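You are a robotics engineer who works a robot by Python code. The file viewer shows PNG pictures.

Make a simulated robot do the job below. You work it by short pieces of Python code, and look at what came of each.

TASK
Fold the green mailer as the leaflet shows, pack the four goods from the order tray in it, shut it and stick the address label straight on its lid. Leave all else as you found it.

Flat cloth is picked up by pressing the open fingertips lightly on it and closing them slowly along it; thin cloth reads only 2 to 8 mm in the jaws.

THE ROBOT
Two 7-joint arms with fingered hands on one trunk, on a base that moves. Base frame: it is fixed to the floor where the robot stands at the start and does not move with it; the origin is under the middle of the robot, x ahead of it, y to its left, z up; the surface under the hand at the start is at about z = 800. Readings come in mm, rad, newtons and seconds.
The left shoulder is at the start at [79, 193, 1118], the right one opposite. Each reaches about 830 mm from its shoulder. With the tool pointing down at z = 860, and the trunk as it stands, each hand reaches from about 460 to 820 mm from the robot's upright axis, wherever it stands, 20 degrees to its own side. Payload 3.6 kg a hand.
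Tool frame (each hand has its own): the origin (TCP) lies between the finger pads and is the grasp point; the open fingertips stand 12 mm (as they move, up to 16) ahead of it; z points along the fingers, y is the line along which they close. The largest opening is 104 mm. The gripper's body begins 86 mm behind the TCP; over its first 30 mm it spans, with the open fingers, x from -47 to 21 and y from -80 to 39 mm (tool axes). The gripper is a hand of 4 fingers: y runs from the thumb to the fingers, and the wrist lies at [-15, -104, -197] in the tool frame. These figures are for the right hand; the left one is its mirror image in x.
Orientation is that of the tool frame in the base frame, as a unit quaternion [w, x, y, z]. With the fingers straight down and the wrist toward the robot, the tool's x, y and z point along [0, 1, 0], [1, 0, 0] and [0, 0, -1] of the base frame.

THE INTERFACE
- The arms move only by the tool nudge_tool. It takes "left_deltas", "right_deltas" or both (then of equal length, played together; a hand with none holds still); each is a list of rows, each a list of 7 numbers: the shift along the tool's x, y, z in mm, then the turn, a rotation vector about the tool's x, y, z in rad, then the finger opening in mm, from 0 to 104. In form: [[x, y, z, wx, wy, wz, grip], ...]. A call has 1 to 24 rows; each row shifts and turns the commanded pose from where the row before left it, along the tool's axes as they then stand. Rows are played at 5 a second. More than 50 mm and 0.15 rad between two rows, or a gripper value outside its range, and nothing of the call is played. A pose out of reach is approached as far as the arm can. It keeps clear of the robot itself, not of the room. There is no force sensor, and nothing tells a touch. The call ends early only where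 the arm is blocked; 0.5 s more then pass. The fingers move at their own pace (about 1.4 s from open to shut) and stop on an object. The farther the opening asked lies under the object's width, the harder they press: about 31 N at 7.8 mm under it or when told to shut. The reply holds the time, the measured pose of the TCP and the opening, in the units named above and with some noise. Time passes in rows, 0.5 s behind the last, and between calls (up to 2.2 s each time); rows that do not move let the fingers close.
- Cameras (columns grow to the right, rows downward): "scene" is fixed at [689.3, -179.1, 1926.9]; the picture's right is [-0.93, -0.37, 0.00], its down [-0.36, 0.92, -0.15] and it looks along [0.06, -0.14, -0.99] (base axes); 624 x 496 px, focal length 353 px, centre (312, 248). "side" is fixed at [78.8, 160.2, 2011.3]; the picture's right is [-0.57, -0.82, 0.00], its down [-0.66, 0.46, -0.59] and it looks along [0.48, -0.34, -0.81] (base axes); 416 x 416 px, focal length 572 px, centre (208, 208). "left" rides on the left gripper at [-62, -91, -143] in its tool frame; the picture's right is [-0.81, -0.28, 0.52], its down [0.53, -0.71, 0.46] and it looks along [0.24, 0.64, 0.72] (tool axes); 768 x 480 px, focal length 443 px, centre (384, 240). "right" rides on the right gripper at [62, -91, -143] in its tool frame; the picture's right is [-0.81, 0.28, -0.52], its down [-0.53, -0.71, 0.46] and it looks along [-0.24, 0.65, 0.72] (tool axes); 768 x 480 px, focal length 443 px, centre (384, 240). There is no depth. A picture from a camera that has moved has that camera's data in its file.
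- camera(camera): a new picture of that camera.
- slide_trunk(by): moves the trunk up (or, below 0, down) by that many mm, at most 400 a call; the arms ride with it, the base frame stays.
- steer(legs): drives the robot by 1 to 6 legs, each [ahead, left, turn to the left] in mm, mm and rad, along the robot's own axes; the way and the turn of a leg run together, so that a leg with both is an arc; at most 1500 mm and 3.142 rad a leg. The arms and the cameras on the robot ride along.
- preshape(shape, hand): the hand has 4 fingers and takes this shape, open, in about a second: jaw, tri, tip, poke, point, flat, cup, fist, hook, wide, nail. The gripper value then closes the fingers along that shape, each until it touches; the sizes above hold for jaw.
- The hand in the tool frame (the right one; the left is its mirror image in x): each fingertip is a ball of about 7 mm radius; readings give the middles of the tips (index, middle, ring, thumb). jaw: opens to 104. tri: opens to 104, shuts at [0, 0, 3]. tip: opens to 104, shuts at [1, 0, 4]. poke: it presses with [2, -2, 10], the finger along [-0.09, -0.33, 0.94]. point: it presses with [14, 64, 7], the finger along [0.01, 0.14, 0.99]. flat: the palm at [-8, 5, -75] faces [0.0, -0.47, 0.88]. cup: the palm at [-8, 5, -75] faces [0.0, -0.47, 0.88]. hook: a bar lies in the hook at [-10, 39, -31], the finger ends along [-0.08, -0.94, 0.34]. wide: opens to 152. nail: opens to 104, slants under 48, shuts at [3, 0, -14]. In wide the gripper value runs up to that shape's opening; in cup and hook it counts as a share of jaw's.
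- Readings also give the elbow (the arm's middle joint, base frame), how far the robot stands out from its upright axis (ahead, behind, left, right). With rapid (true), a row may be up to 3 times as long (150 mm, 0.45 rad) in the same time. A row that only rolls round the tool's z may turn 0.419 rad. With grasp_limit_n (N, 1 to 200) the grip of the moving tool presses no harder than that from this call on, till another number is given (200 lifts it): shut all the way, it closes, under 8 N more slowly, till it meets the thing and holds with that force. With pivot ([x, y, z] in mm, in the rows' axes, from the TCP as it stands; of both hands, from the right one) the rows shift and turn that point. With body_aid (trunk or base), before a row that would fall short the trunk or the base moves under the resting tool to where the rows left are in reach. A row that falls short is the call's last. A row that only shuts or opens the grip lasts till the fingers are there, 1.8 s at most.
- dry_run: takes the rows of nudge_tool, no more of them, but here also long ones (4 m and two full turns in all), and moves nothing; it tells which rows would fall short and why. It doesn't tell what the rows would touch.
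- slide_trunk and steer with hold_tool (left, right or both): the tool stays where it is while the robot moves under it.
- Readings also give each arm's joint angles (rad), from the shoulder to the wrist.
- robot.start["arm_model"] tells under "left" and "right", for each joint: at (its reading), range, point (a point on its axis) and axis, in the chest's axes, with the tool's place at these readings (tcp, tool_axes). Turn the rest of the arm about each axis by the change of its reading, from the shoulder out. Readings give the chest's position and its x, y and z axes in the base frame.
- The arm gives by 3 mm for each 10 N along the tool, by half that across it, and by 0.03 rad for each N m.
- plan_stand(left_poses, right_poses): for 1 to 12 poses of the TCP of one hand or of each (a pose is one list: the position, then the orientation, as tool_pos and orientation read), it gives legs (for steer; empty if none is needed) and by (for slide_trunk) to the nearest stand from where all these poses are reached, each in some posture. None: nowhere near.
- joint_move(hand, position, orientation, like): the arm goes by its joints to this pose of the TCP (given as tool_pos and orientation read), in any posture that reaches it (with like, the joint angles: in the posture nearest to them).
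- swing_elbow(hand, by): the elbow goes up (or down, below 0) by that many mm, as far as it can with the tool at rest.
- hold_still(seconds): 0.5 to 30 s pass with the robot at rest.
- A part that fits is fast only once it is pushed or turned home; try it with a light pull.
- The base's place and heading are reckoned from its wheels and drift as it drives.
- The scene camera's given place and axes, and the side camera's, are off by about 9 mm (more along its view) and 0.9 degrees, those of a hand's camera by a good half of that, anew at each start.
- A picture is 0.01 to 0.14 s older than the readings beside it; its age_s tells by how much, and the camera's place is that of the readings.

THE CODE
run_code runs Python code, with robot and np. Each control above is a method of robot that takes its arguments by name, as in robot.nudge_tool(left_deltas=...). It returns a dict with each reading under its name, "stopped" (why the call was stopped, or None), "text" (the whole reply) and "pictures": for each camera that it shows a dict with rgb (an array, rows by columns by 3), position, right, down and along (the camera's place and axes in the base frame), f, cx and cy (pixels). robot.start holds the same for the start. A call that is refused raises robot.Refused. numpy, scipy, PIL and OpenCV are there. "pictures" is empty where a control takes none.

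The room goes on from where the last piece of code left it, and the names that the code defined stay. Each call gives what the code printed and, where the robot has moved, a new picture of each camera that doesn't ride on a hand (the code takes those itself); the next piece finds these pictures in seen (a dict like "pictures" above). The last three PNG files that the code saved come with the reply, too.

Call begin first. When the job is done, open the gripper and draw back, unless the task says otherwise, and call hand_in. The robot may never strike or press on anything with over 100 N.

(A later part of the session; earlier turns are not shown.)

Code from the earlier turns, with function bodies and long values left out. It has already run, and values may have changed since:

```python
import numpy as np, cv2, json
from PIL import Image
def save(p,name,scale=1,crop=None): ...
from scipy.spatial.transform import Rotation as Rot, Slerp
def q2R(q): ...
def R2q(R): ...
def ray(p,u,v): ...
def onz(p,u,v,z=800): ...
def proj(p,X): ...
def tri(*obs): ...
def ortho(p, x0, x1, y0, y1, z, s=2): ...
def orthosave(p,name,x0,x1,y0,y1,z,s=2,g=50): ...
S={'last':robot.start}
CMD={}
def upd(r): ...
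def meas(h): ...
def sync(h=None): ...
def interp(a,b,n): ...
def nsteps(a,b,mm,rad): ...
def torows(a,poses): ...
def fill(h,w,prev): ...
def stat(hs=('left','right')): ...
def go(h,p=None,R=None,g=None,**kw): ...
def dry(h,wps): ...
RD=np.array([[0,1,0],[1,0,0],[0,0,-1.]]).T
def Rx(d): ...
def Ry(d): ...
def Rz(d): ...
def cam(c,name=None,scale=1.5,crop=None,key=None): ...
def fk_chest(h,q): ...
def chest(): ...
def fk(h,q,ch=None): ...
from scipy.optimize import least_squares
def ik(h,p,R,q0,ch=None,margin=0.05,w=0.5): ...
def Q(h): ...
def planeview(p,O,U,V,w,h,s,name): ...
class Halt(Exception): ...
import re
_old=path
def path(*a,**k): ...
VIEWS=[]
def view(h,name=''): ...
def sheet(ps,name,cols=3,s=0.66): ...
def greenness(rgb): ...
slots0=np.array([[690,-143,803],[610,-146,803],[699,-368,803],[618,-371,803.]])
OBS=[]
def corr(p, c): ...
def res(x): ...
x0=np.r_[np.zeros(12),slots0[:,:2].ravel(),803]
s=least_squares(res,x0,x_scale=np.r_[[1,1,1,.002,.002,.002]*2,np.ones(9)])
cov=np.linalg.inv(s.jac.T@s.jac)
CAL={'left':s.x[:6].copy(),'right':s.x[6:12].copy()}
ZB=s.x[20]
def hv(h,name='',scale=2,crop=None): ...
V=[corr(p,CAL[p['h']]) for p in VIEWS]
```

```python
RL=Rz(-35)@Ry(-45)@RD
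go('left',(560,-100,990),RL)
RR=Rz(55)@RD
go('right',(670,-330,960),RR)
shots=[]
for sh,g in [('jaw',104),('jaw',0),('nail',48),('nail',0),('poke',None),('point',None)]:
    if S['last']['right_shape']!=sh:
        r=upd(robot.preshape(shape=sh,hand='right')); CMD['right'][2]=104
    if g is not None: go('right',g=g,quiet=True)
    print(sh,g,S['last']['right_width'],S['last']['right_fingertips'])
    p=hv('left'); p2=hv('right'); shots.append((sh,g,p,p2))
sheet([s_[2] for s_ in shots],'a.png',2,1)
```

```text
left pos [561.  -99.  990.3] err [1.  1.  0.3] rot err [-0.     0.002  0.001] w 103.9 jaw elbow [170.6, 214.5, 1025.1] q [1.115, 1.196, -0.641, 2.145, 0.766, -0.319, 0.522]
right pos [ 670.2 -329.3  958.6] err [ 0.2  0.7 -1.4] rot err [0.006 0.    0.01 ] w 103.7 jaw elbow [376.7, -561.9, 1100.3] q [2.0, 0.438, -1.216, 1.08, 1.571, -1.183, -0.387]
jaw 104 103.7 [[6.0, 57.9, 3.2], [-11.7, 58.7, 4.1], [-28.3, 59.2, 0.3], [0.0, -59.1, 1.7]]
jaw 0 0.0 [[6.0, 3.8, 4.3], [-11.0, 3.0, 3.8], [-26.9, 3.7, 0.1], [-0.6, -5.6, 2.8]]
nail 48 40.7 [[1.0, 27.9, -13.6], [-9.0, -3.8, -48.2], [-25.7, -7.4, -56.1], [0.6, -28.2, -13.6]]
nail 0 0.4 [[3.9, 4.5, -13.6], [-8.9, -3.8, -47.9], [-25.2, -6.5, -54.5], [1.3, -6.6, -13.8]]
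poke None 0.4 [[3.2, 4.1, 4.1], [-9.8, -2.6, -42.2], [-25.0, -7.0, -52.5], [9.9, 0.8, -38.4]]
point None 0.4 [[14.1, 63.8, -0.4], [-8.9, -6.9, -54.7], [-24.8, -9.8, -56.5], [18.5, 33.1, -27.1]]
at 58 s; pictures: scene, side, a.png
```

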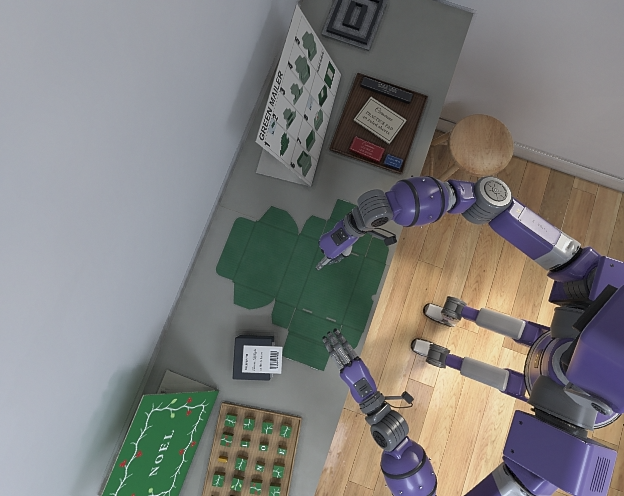

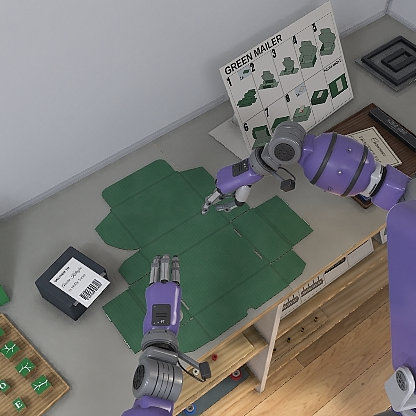

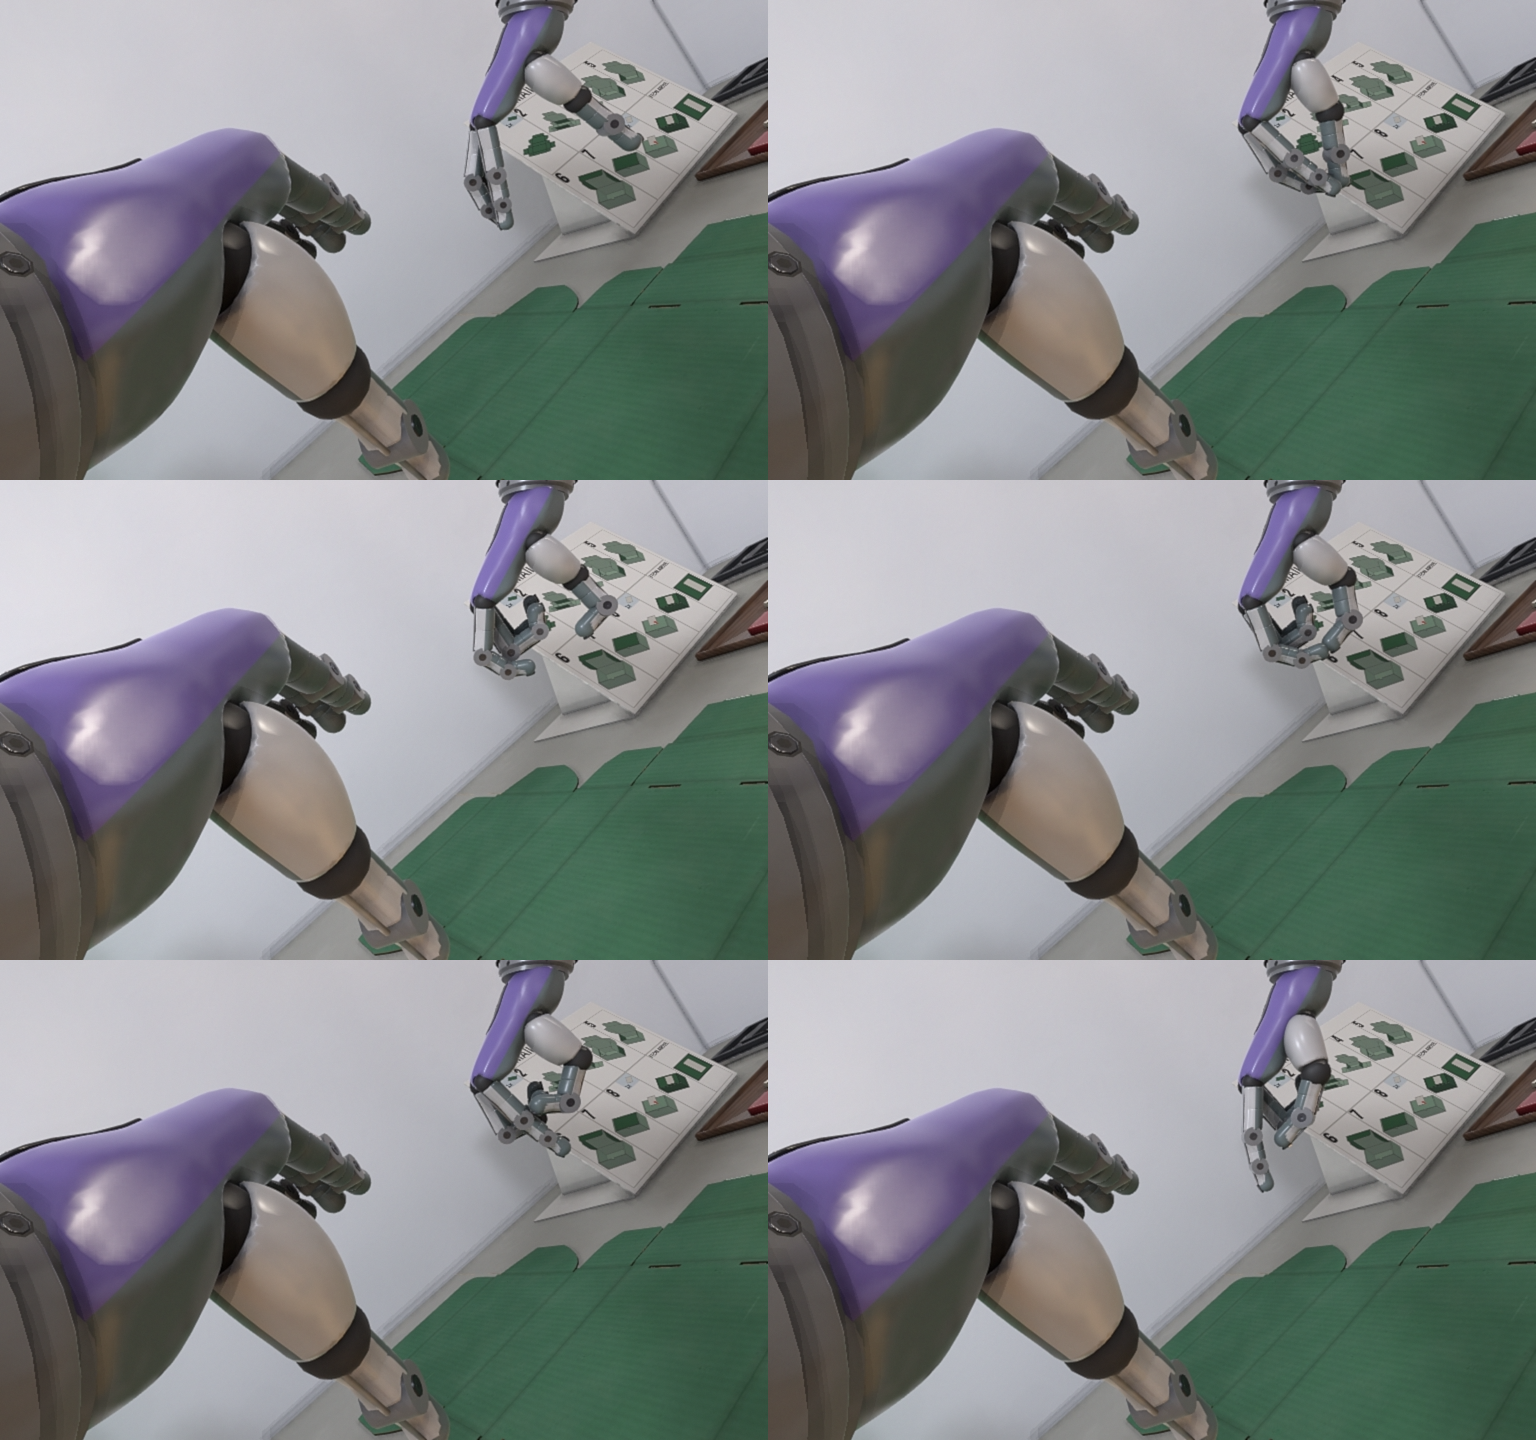

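```python
def planeimg(p,O,U,V,a0,a1,b0,b1,s,g=20,lab=True):
    # columns: along U from a0 to a1; rows: along V from b0 to b1
    sa=np.sign(a1-a0); sb=np.sign(b1-b0)
    a,b=np.meshgrid(np.arange(a0,a1,sa/s),np.arange(b0,b1,sb/s))
    P=np.array(O)+a[...,None]*np.array(U)+b[...,None]*np.array(V)-np.array(p['position'])
    zz=P@np.array(p['along'])
    u=p['cx']+p['f']*(P@np.array(p['right']))/zz; v=p['cy']+p['f']*(P@np.array(p['down']))/zz
    u[zz<=0]=-10
    im=cv2.remap(np.asarray(p['rgb']).astype(np.uint8),(u-0.5).astype(np.float32),(v-0.5).astype(np.float32),cv2.INTER_CUBIC).copy()
    As=range(int(np.ceil(min(a0,a1)/g))*g,int(max(a0,a1))+1,g); Bs=range(int(np.ceil(min(b0,b1)/g))*g,int(max(b0,b1))+1,g)
    for A in As:
        c=int(abs(A-a0)*s)
        if lab: cv2.putText(im,str(A),(c-10,12),0,0.38,(255,60,0),1)
        for B in Bs: cv2.circle(im,(c,int(abs(B-b0)*s)),1,(255,255,0),-1)
    for B in Bs:
        if lab: cv2.putText(im,str(B),(2,int(abs(B-b0)*s)+4),0,0.38,(255,60,0),1)
    return im
P,R=meas('right')
ims=[planeimg(s_[2],P+R[:,0]*4,R[:,1],R[:,2],100,-100,-170,30,2.6) for s_ in shots]
sheet(ims,'a.png',3,1)
sheet([s_[3]['rgb'][150:480,150:560] for s_ in shots],'b.png',3,1.25)
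```

```text
at 58 s; pictures: a.png, b.png
```

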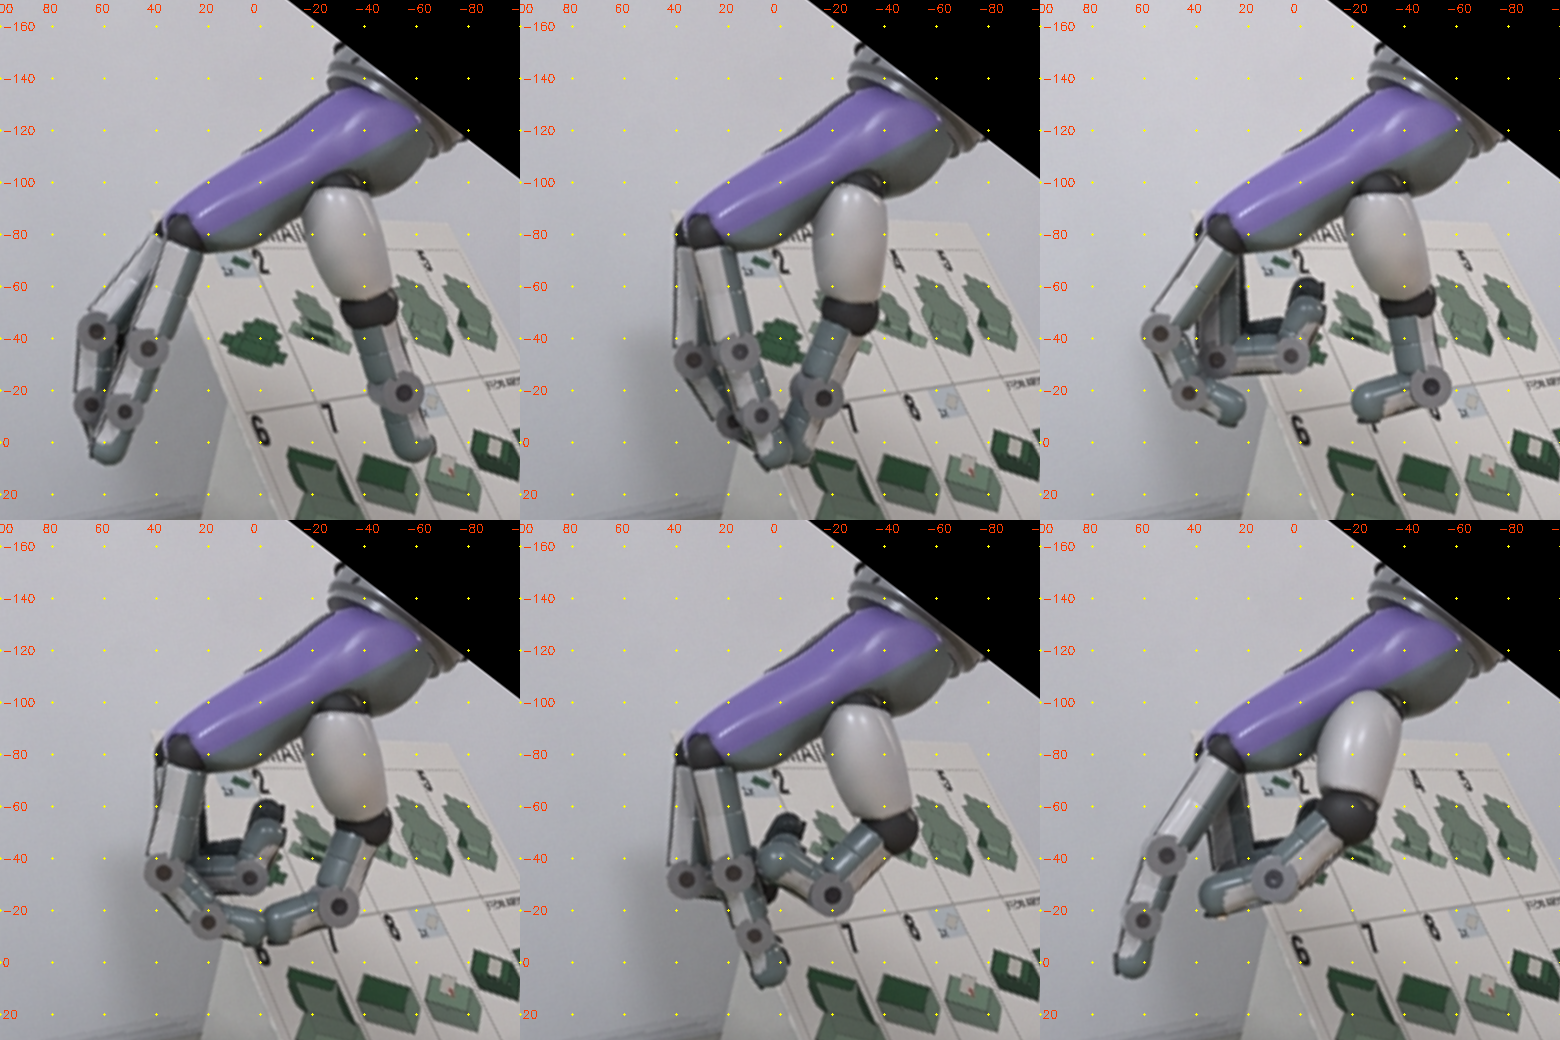

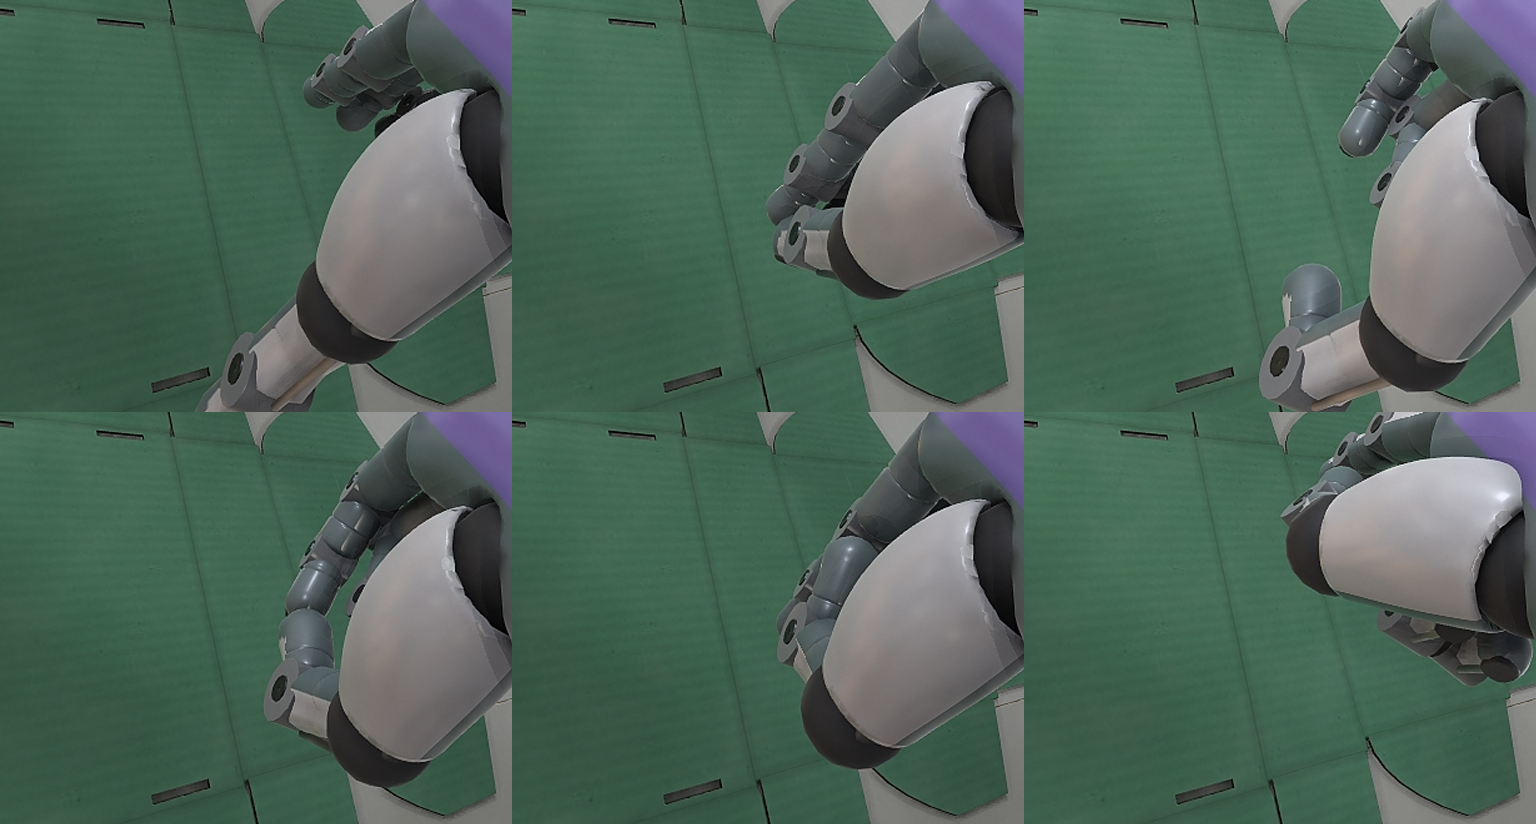

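```python
BF={'c':np.array([641.0,-253.6]),'a':1.85,'z':803.0}
def B(u,v,w=0):
    a=np.radians(BF['a']); return np.array([BF['c'][0]+u*np.cos(a)-v*np.sin(a),BF['c'][1]+u*np.sin(a)+v*np.cos(a),BF['z']+w])
def Binv(P):
    a=np.radians(BF['a']); d=np.array(P[:2])-BF['c']; return np.array([d[0]*np.cos(a)+d[1]*np.sin(a),-d[0]*np.sin(a)+d[1]*np.cos(a),P[2]-BF['z']])
def OR(yaw=0,pitch=0,roll=0):
    # yaw about vertical (blank frame); pitch>0: fingers swing forward (thumb gets lower); roll about the hand's forward axis
    return Rz(BF['a']+yaw)@Rx(roll)@Ry(-pitch)@RD
def tips(h):
    P,R=meas(h); return (R@np.array(S['last'][h+'_fingertips']).T).T+P
def tipsB(h): return np.array([Binv(t) for t in tips(h)])
def shape(h,sh,g=None):
    upd(robot.preshape(shape=sh,hand=h)); CMD[h][2]=104
    if g is not None: go(h,g=g,quiet=True)
go('right',B(-100,-150,170),OR(0))
shape('right','nail',48)
go('left',B(10,60,120),OR(-70),70)
go('left',B(10,60,24),OR(-70),70)
print(S['last']['left_fingertips'])
for w in [18,15,13,11,10,9,8]:
    go('left',B(10,60,w),quiet=True)
    print(w,(meas('left')[0]-CMD['left'][0]).round(1),tipsB('left')[:,2].round(1),S['last']['left_width'])
```

```text
right pos [ 547.  -407.7  972.7] err [ 1.1 -0.9 -0.3] rot err [ 0.001 -0.001  0.007] w 0.4 point elbow [302.8, -673.4, 1106.4] q [1.995, 0.866, -1.272, 2.035, 1.014, -1.487, 1.082]
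left pos [ 650.2 -190.5  922.5] err [ 1.1  2.8 -0.5] rot err [0.001 0.004 0.001] w 69.7 jaw elbow [372.4, 36.1, 1073.6] q [1.936, 0.442, -1.169, 1.077, 1.644, -1.241, -0.644]
left pos [ 650.1 -191.5  827.3] err [1.  1.8 0.3] rot err [0.002 0.002 0.003] w 69.7 jaw elbow [364.1, 32.1, 1030.0] q [1.78, 0.414, -1.192, 1.012, 1.607, -1.098, -0.754]
[[-5.6, 42.2, 3.9], [10.5, 42.7, 3.4], [27.9, 43.1, -0.6], [-0.2, -43.0, 2.6]]
18 [-0.7  1.2 -1.2] [12.9 13.4 17.3 14.2] 69.7
15 [-0.6  1.5  0.5] [11.6 12.1 16.  12.9] 69.7
13 [-1.1 -0.2 -0.9] [ 8.2  8.7 12.6  9.5] 69.7
11 [1.1 0.2 1.8] [ 9.   9.4 13.4 10.1] 69.3
10 [1.1 0.2 2.7] [ 9.   9.5 13.4  9.9] 69.3
9 [1.  0.4 3.5] [ 8.9  9.5 13.5  9.5] 68.0
8 [1.2 0.2 4.6] [ 9.1  9.7 13.7  9.5] 69.6
at 70 s; pictures: scene, side
```

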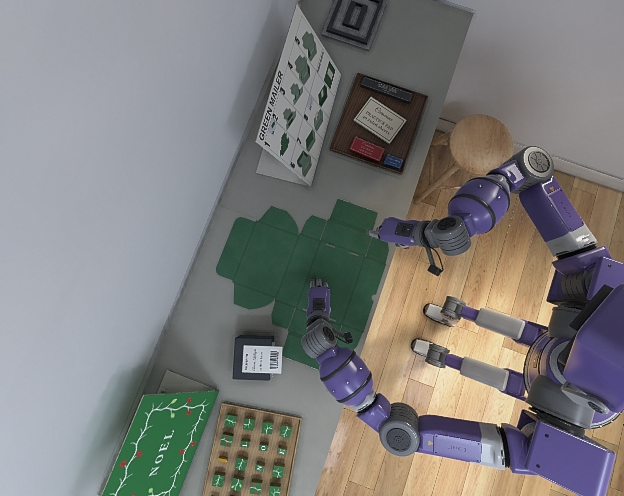

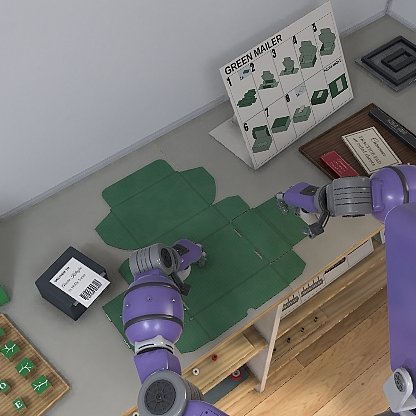

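```python
def at(pt,X,R): return np.array(X)-R@np.array(pt,float)
def rep(h,tag=''):
    p,R=meas(h); e=p-CMD[h][0]; w=Rot.from_matrix(R@CMD[h][1].T).as_rotvec()
    t=tipsB(h); print(tag,h[0],'err',e.round(1),w.round(3),'idx',t[0].round(1),'thumb',t[3].round(1),'w',S['last'][h+'_width'])
print(S['last']['right_fingertips'])
TH_N=np.array([0.6,-28.2,-13.6]); IX_N=np.array([1.0,27.9,-13.6])
R=OR(0,8)
go('right',at(TH_N,B(-160,-60,60),R),R)
go('right',at(TH_N,B(-160,-60,16),R),R,mm=15)
for w in [12,10,8,7,6,5]:
    go('right',at(TH_N,B(-160,-60,w),R),quiet=True); rep('right',w)
p=hv('right','a.png'); p=hv('left','b.png')
```

```text
[[0.3, 30.7, -13.8], [-9.0, -4.1, -46.5], [-24.6, -6.8, -55.8], [1.1, -30.7, -14.0]]
right pos [ 512.8 -317.7  853.8] err [-0.   0.7  0.3] rot err [ 0.    -0.002  0.005] w 48.2 nail elbow [328.2, -622.6, 1027.1] q [1.765, 0.658, -1.473, 2.166, 0.487, -1.525, 1.447]
right pos [ 510.8 -318.5  809.5] err [-2.  -0.1  0. ] rot err [ 0.    -0.002  0.005] w 48.2 nail elbow [322.8, -618.9, 1006.0] q [1.689, 0.656, -1.538, 2.114, 0.375, -1.45, 1.48]
12 r err [-2.5  0.2 -0.7] [0.    0.001 0.002] idx [-104.2  -60.    19.7] thumb [-165.1  -59.3   11.4] w 48.2
10 r err [-1.2 -0.7  0.2] [0.    0.001 0.002] idx [-103.   -60.9   18.6] thumb [-163.8  -60.3   10.3] w 48.2
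8 r err [-2.5 -0.5  0.5] [ 0.    -0.002  0.002] idx [-104.3  -60.7   17. ] thumb [-165.1  -60.     8.5] w 48.2
7 r err [-1.5  0.9  0.1] [ 0.    -0.002  0.002] idx [-103.3  -59.3   15.6] thumb [-164.1  -58.6    7.1] w 48.2
6 r err [-1.7  1.   0. ] [ 0.    -0.002  0.002] idx [-103.4  -59.2   14.5] thumb [-164.3  -58.5    6. ] w 48.2
5 r err [-1.4 -0.3 -0.1] [ 0.    -0.002  0.002] idx [-103.2  -60.5   13.4] thumb [-164.   -59.8    4.9] w 48.2
at 76 s; pictures: scene, side, a.png, b.png
```

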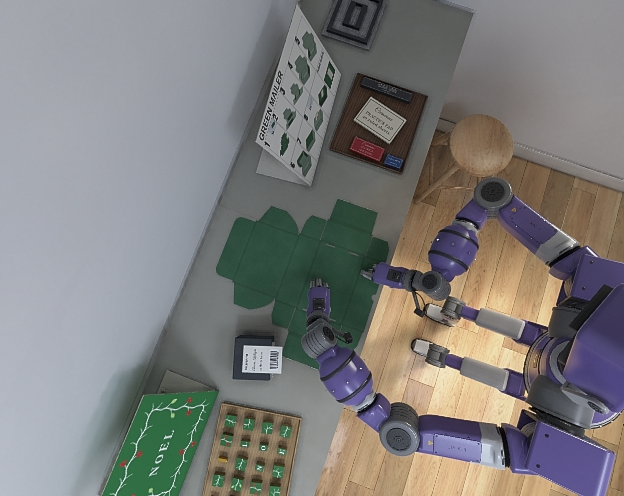

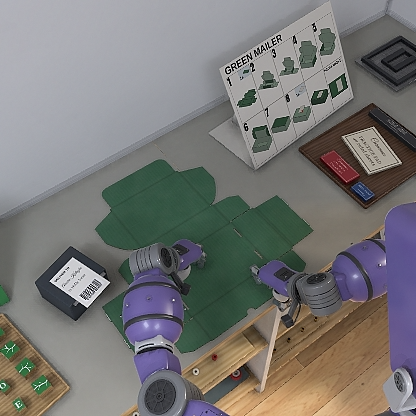

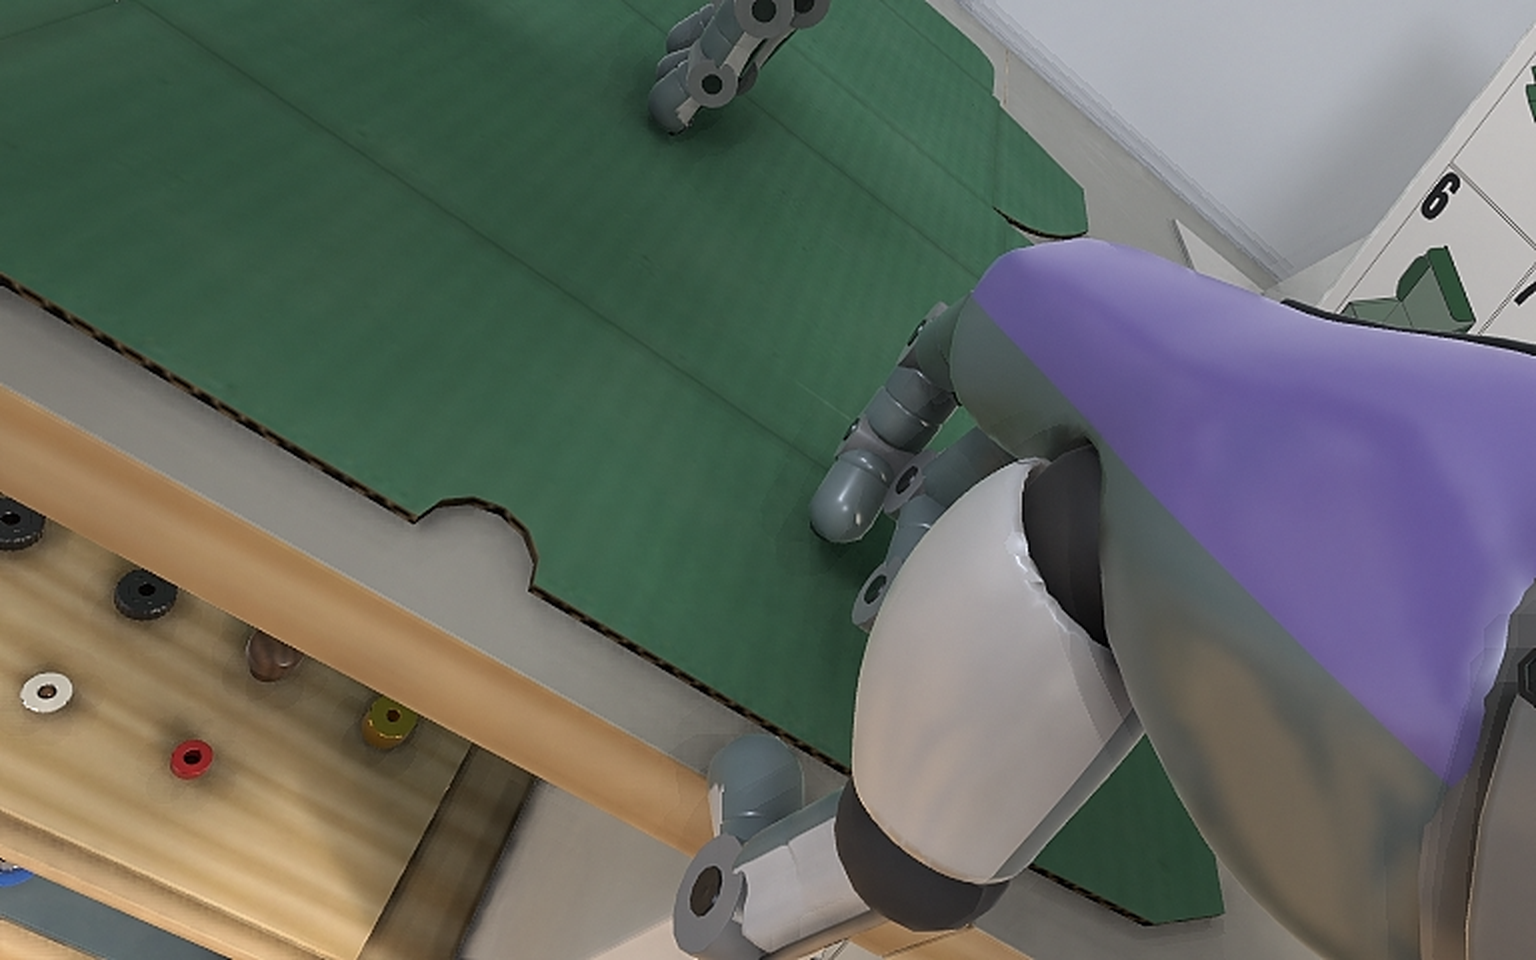

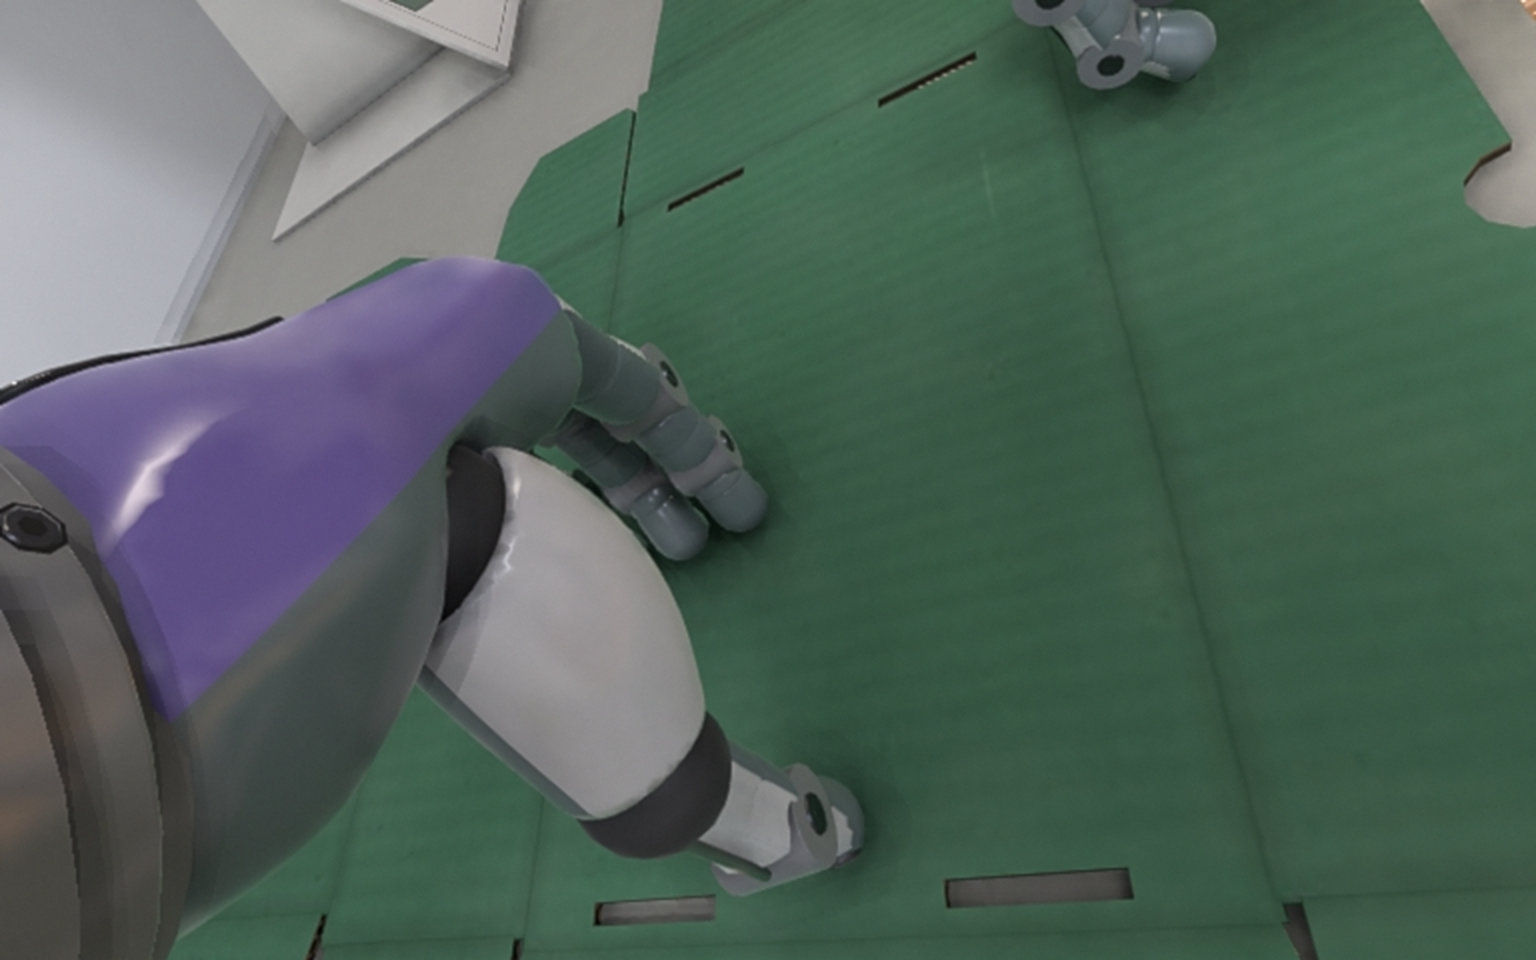

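```python
TH_N=np.array([1.1,-30.7,-14.0]); IX_N=np.array([0.3,30.7,-13.8])
R=OR(0,8)
go('right',at(TH_N,B(-162,-60,11),R),quiet=True)
go('right',at(TH_N,B(-157,-60,11),R),quiet=True); rep('right')
for w in [8,7,6,5,4,3]:
    go('right',at(TH_N,B(-157,-60,w),R),quiet=True); rep('right',w)
    if tipsB('right')[3,2]-w>1.2: break
p=hv('right','a.png',3,(200,250,560,480))
```

```text
r err [-1.4 -0.3 -0. ] [-0.001 -0.001  0.002] idx [-97.6 -61.   19.4] thumb [-158.4  -60.3   11. ] w 48.2
8 r err [-2.2  0.7 -1.4] [0.    0.001 0.002] idx [-98.3 -60.   14.9] thumb [-159.2  -59.3    6.6] w 48.2
7 r err [-2.2  0.3  0.2] [0.    0.001 0.002] idx [-98.3 -60.4  15.5] thumb [-159.2  -59.7    7.2] w 48.2
6 r err [-1.1 -0.5 -0.2] [ 0.    -0.002  0.002] idx [-97.3 -61.2  14.2] thumb [-158.1  -60.5    5.7] w 48.2
5 r err [ 0.  -0.2 -0.3] [0.    0.001 0.002] idx [-96.1 -61.   13. ] thumb [-158.5  -61.     5. ] w 47.9
4 r err [ 0.2 -0.1  0.6] [0.    0.001 0.002] idx [-95.9 -60.9  12.9] thumb [-158.2  -61.     4.2] w 47.9
3 r err [ 0.  -0.4  1.5] [0.    0.001 0.002] idx [-96.2 -61.2  12.8] thumb [-158.2  -60.7    4.2] w 47.7
at 80 s; pictures: scene, side, a.png
```

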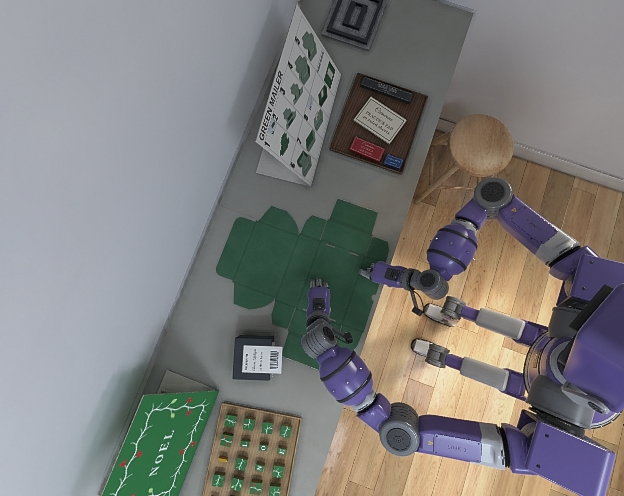

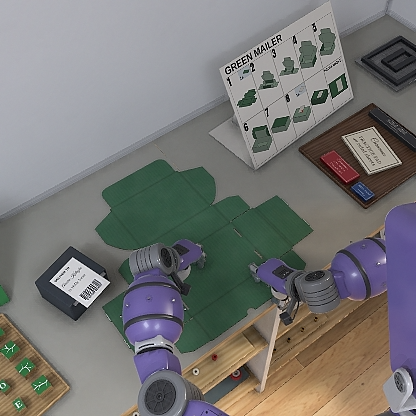

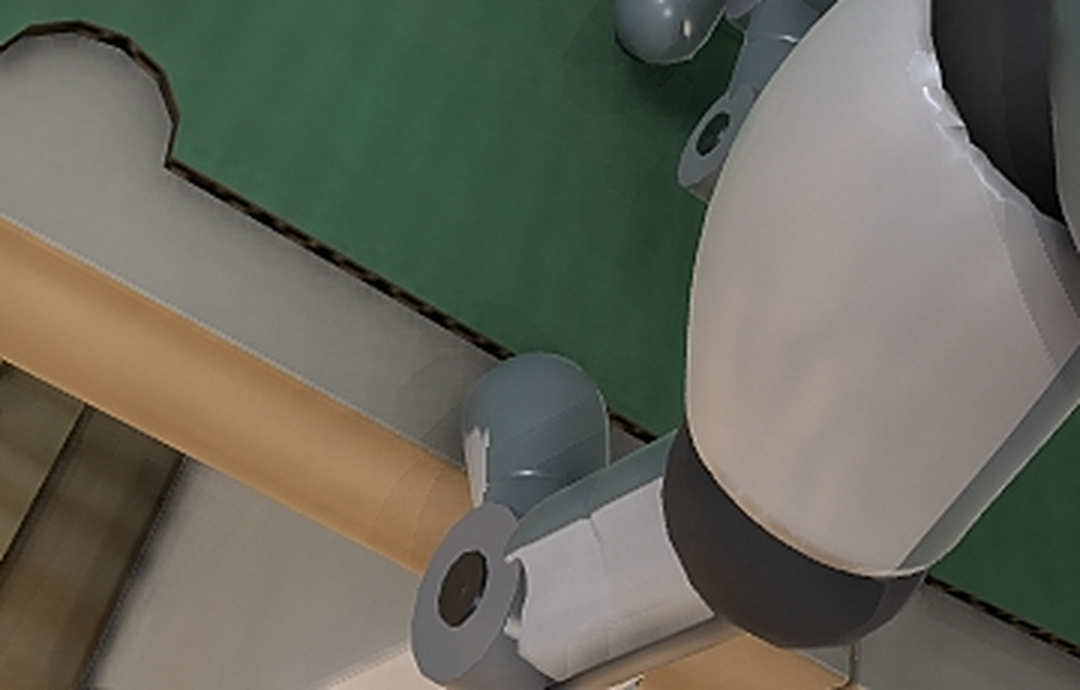

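```python
for u in [-154,-152,-150]:
    go('right',at(TH_N,B(u,-60,3.5),R),quiet=True); rep('right',u)
p1=hv('right')
for u,w in [(-150,8),(-149,14),(-147.5,20)]:
    go('right',at(TH_N,B(u,-60,w),R),quiet=True); rep('right',w)
p2=hv('right'); rep('left')
sheet([p1['rgb'][150:480,100:560],p2['rgb'][150:480,100:560]],'a.png',2,1.7)
```

```text
-154 r err [-3.1  0.8  1.2] [-0.001  0.005  0.006] idx [-96.1 -59.7  12.9] thumb [-157.6  -60.9    4.7] w 48.0
-152 r err [-2.  -0.3  1.7] [-0.003  0.004  0.004] idx [-93.1 -60.8  13.4] thumb [-154.3  -60.1    5.2] w 48.0
-150 r err [-3.4 -1.   0.7] [-0.001  0.005  0.006] idx [-92.5 -61.5  12.4] thumb [-153.8  -60.9    4.2] w 48.0
8 r err [-1.8  0.8 -1.5] [0.    0.001 0.005] idx [-90.9 -59.9  14.8] thumb [-152.1  -59.1    6.4] w 48.2
14 r err [-0.3 -1.3 -0. ] [ 0.    -0.002  0.005] idx [-88.5 -61.9  22.4] thumb [-149.3  -61.5   14.6] w 46.7
20 r err [-1.7 -0.5 -1.1] [ 0.    -0.002  0.005] idx [-88.4 -61.1  27.3] thumb [-150.7  -60.6   19. ] w 47.8
 l err [0.5 1.9 2.4] [-0.004 -0.003  0.005] idx [18.9 22.4  7.4] thumb [ -4.7 100.8   6.8] w 67.0
at 84 s; pictures: scene, side, a.png
```

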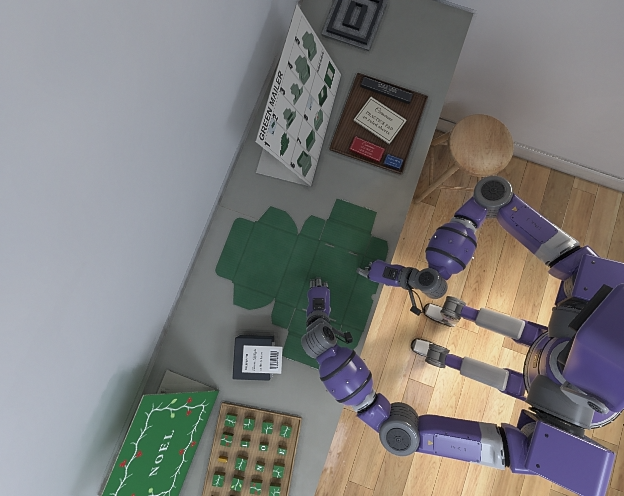

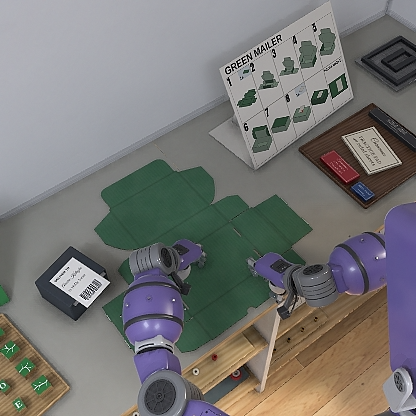

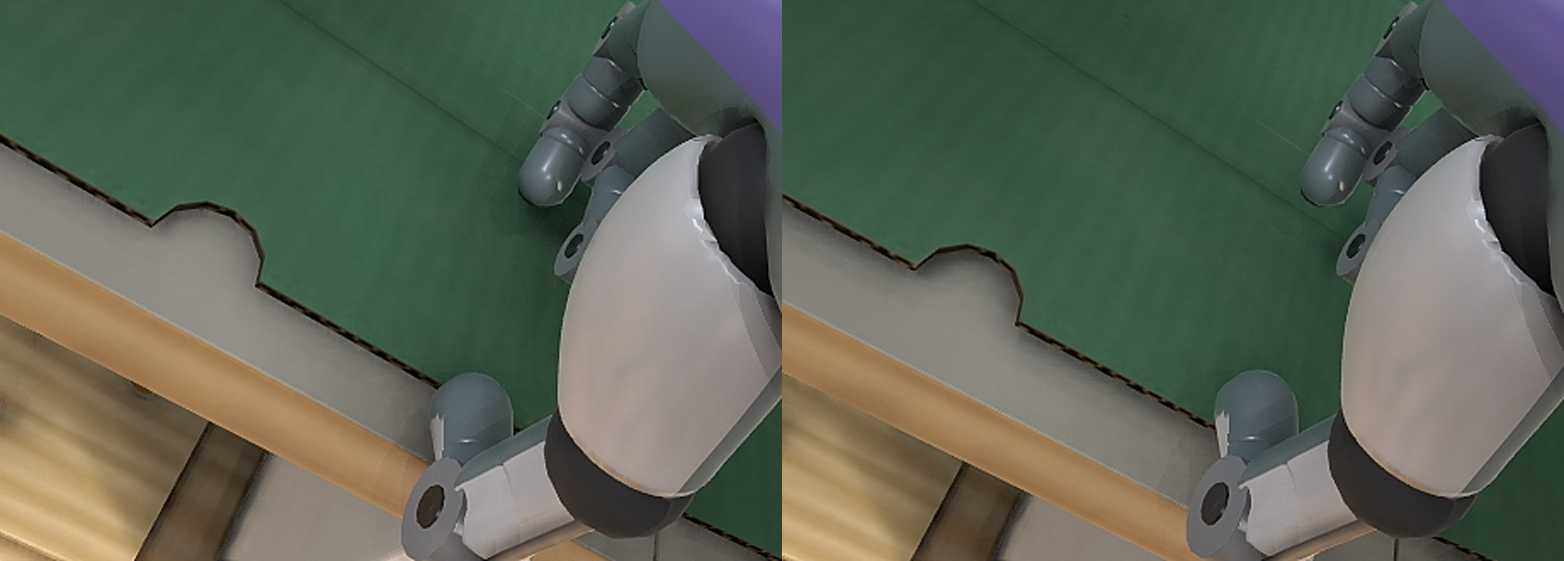

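```python
def Bax():
    a=np.radians(BF['a']); return np.array([np.cos(a),np.sin(a),0]),np.array([-np.sin(a),np.cos(a),0]),np.array([0,0,1.])
def topimg(p,u0,u1,v0,v1,w=0,s=3,g=20):
    U,Vv,W=Bax(); return planeimg(p,B(0,0,w),Vv,U,v1,v0,u1,u0,s,g)
Image.fromarray(topimg(V[1],-160,380,0,290,0.6,2.6,20)).save('a.png')
Image.fromarray(topimg(V[0],-100,380,-290,0,0.6,2.8,20)).save('b.png')
pl=hv('left'); pr=hv('right')
sheet([topimg(pr,-180,-40,-80,80,0,4,10),topimg(pl,-180,-40,-80,80,0,4,10)],'c.png',2,1)
```

```text
at 84 s; pictures: a.png, b.png, c.png
```

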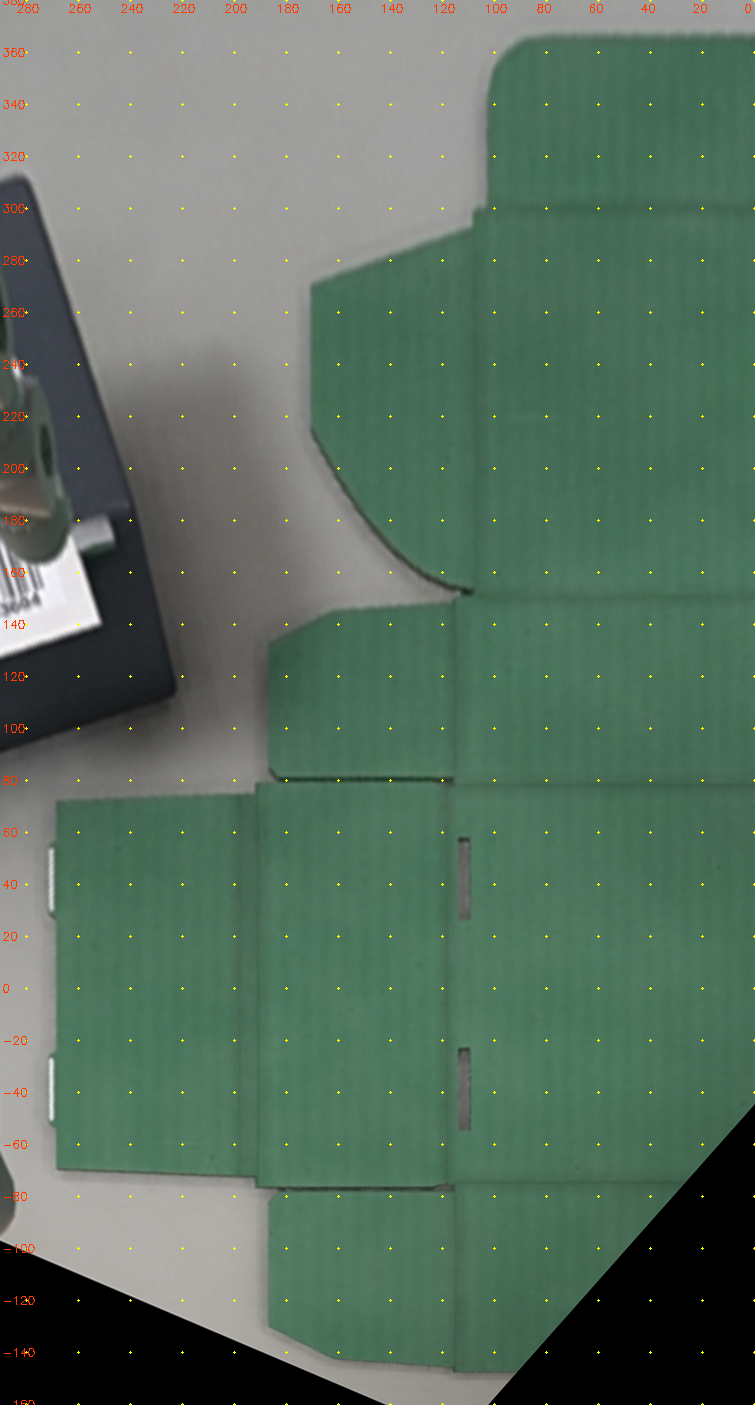

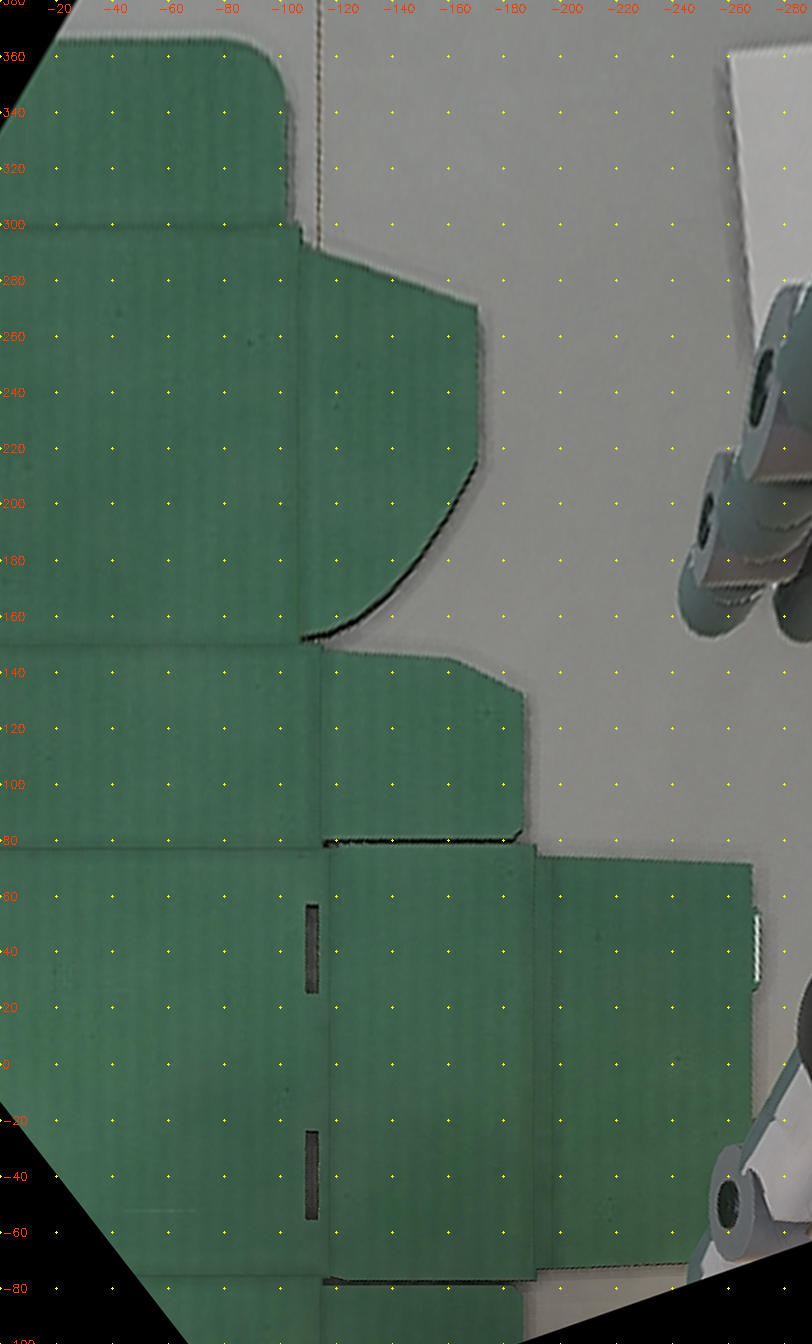

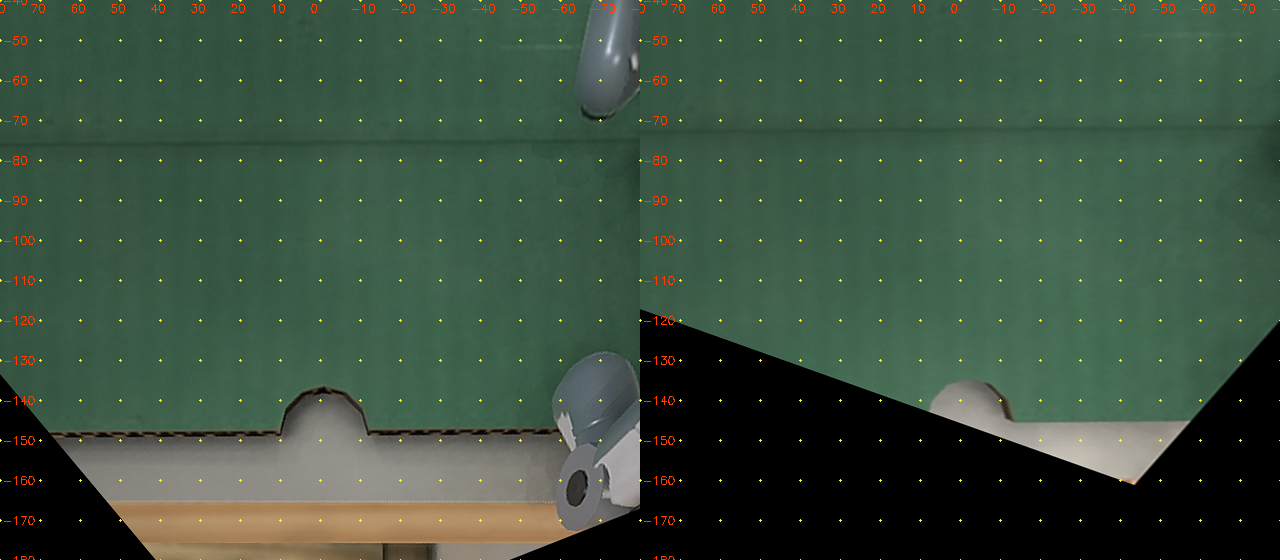

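```python
R=OR(0,8)
go('right',at(TH_N,B(-175,-60,70),R),R,quiet=True)
go('left',B(10,60,9),quiet=True); rep('left')
go('left',B(-38,60,9),mm=4,quiet=True); rep('left')
pl=hv('left'); pr=hv('right')
sheet([topimg(pr,-220,60,-130,130,0,3,20),topimg(pl,-220,60,-130,130,0,3,20)],'c.png',2,1)
```

```text
l err [0.5 1.9 1.4] [-0.006 -0.001  0.005] idx [18.4 21.6  6. ] thumb [ -4.7 100.8   6.8] w 67.0
 l err [1.6 1.4 2.8] [-0.006 -0.003  0.005] idx [-26.8  19.5   8.5] thumb [-49.7 101.3   8.2] w 68.2
at 88 s; pictures: scene, side, c.png
```

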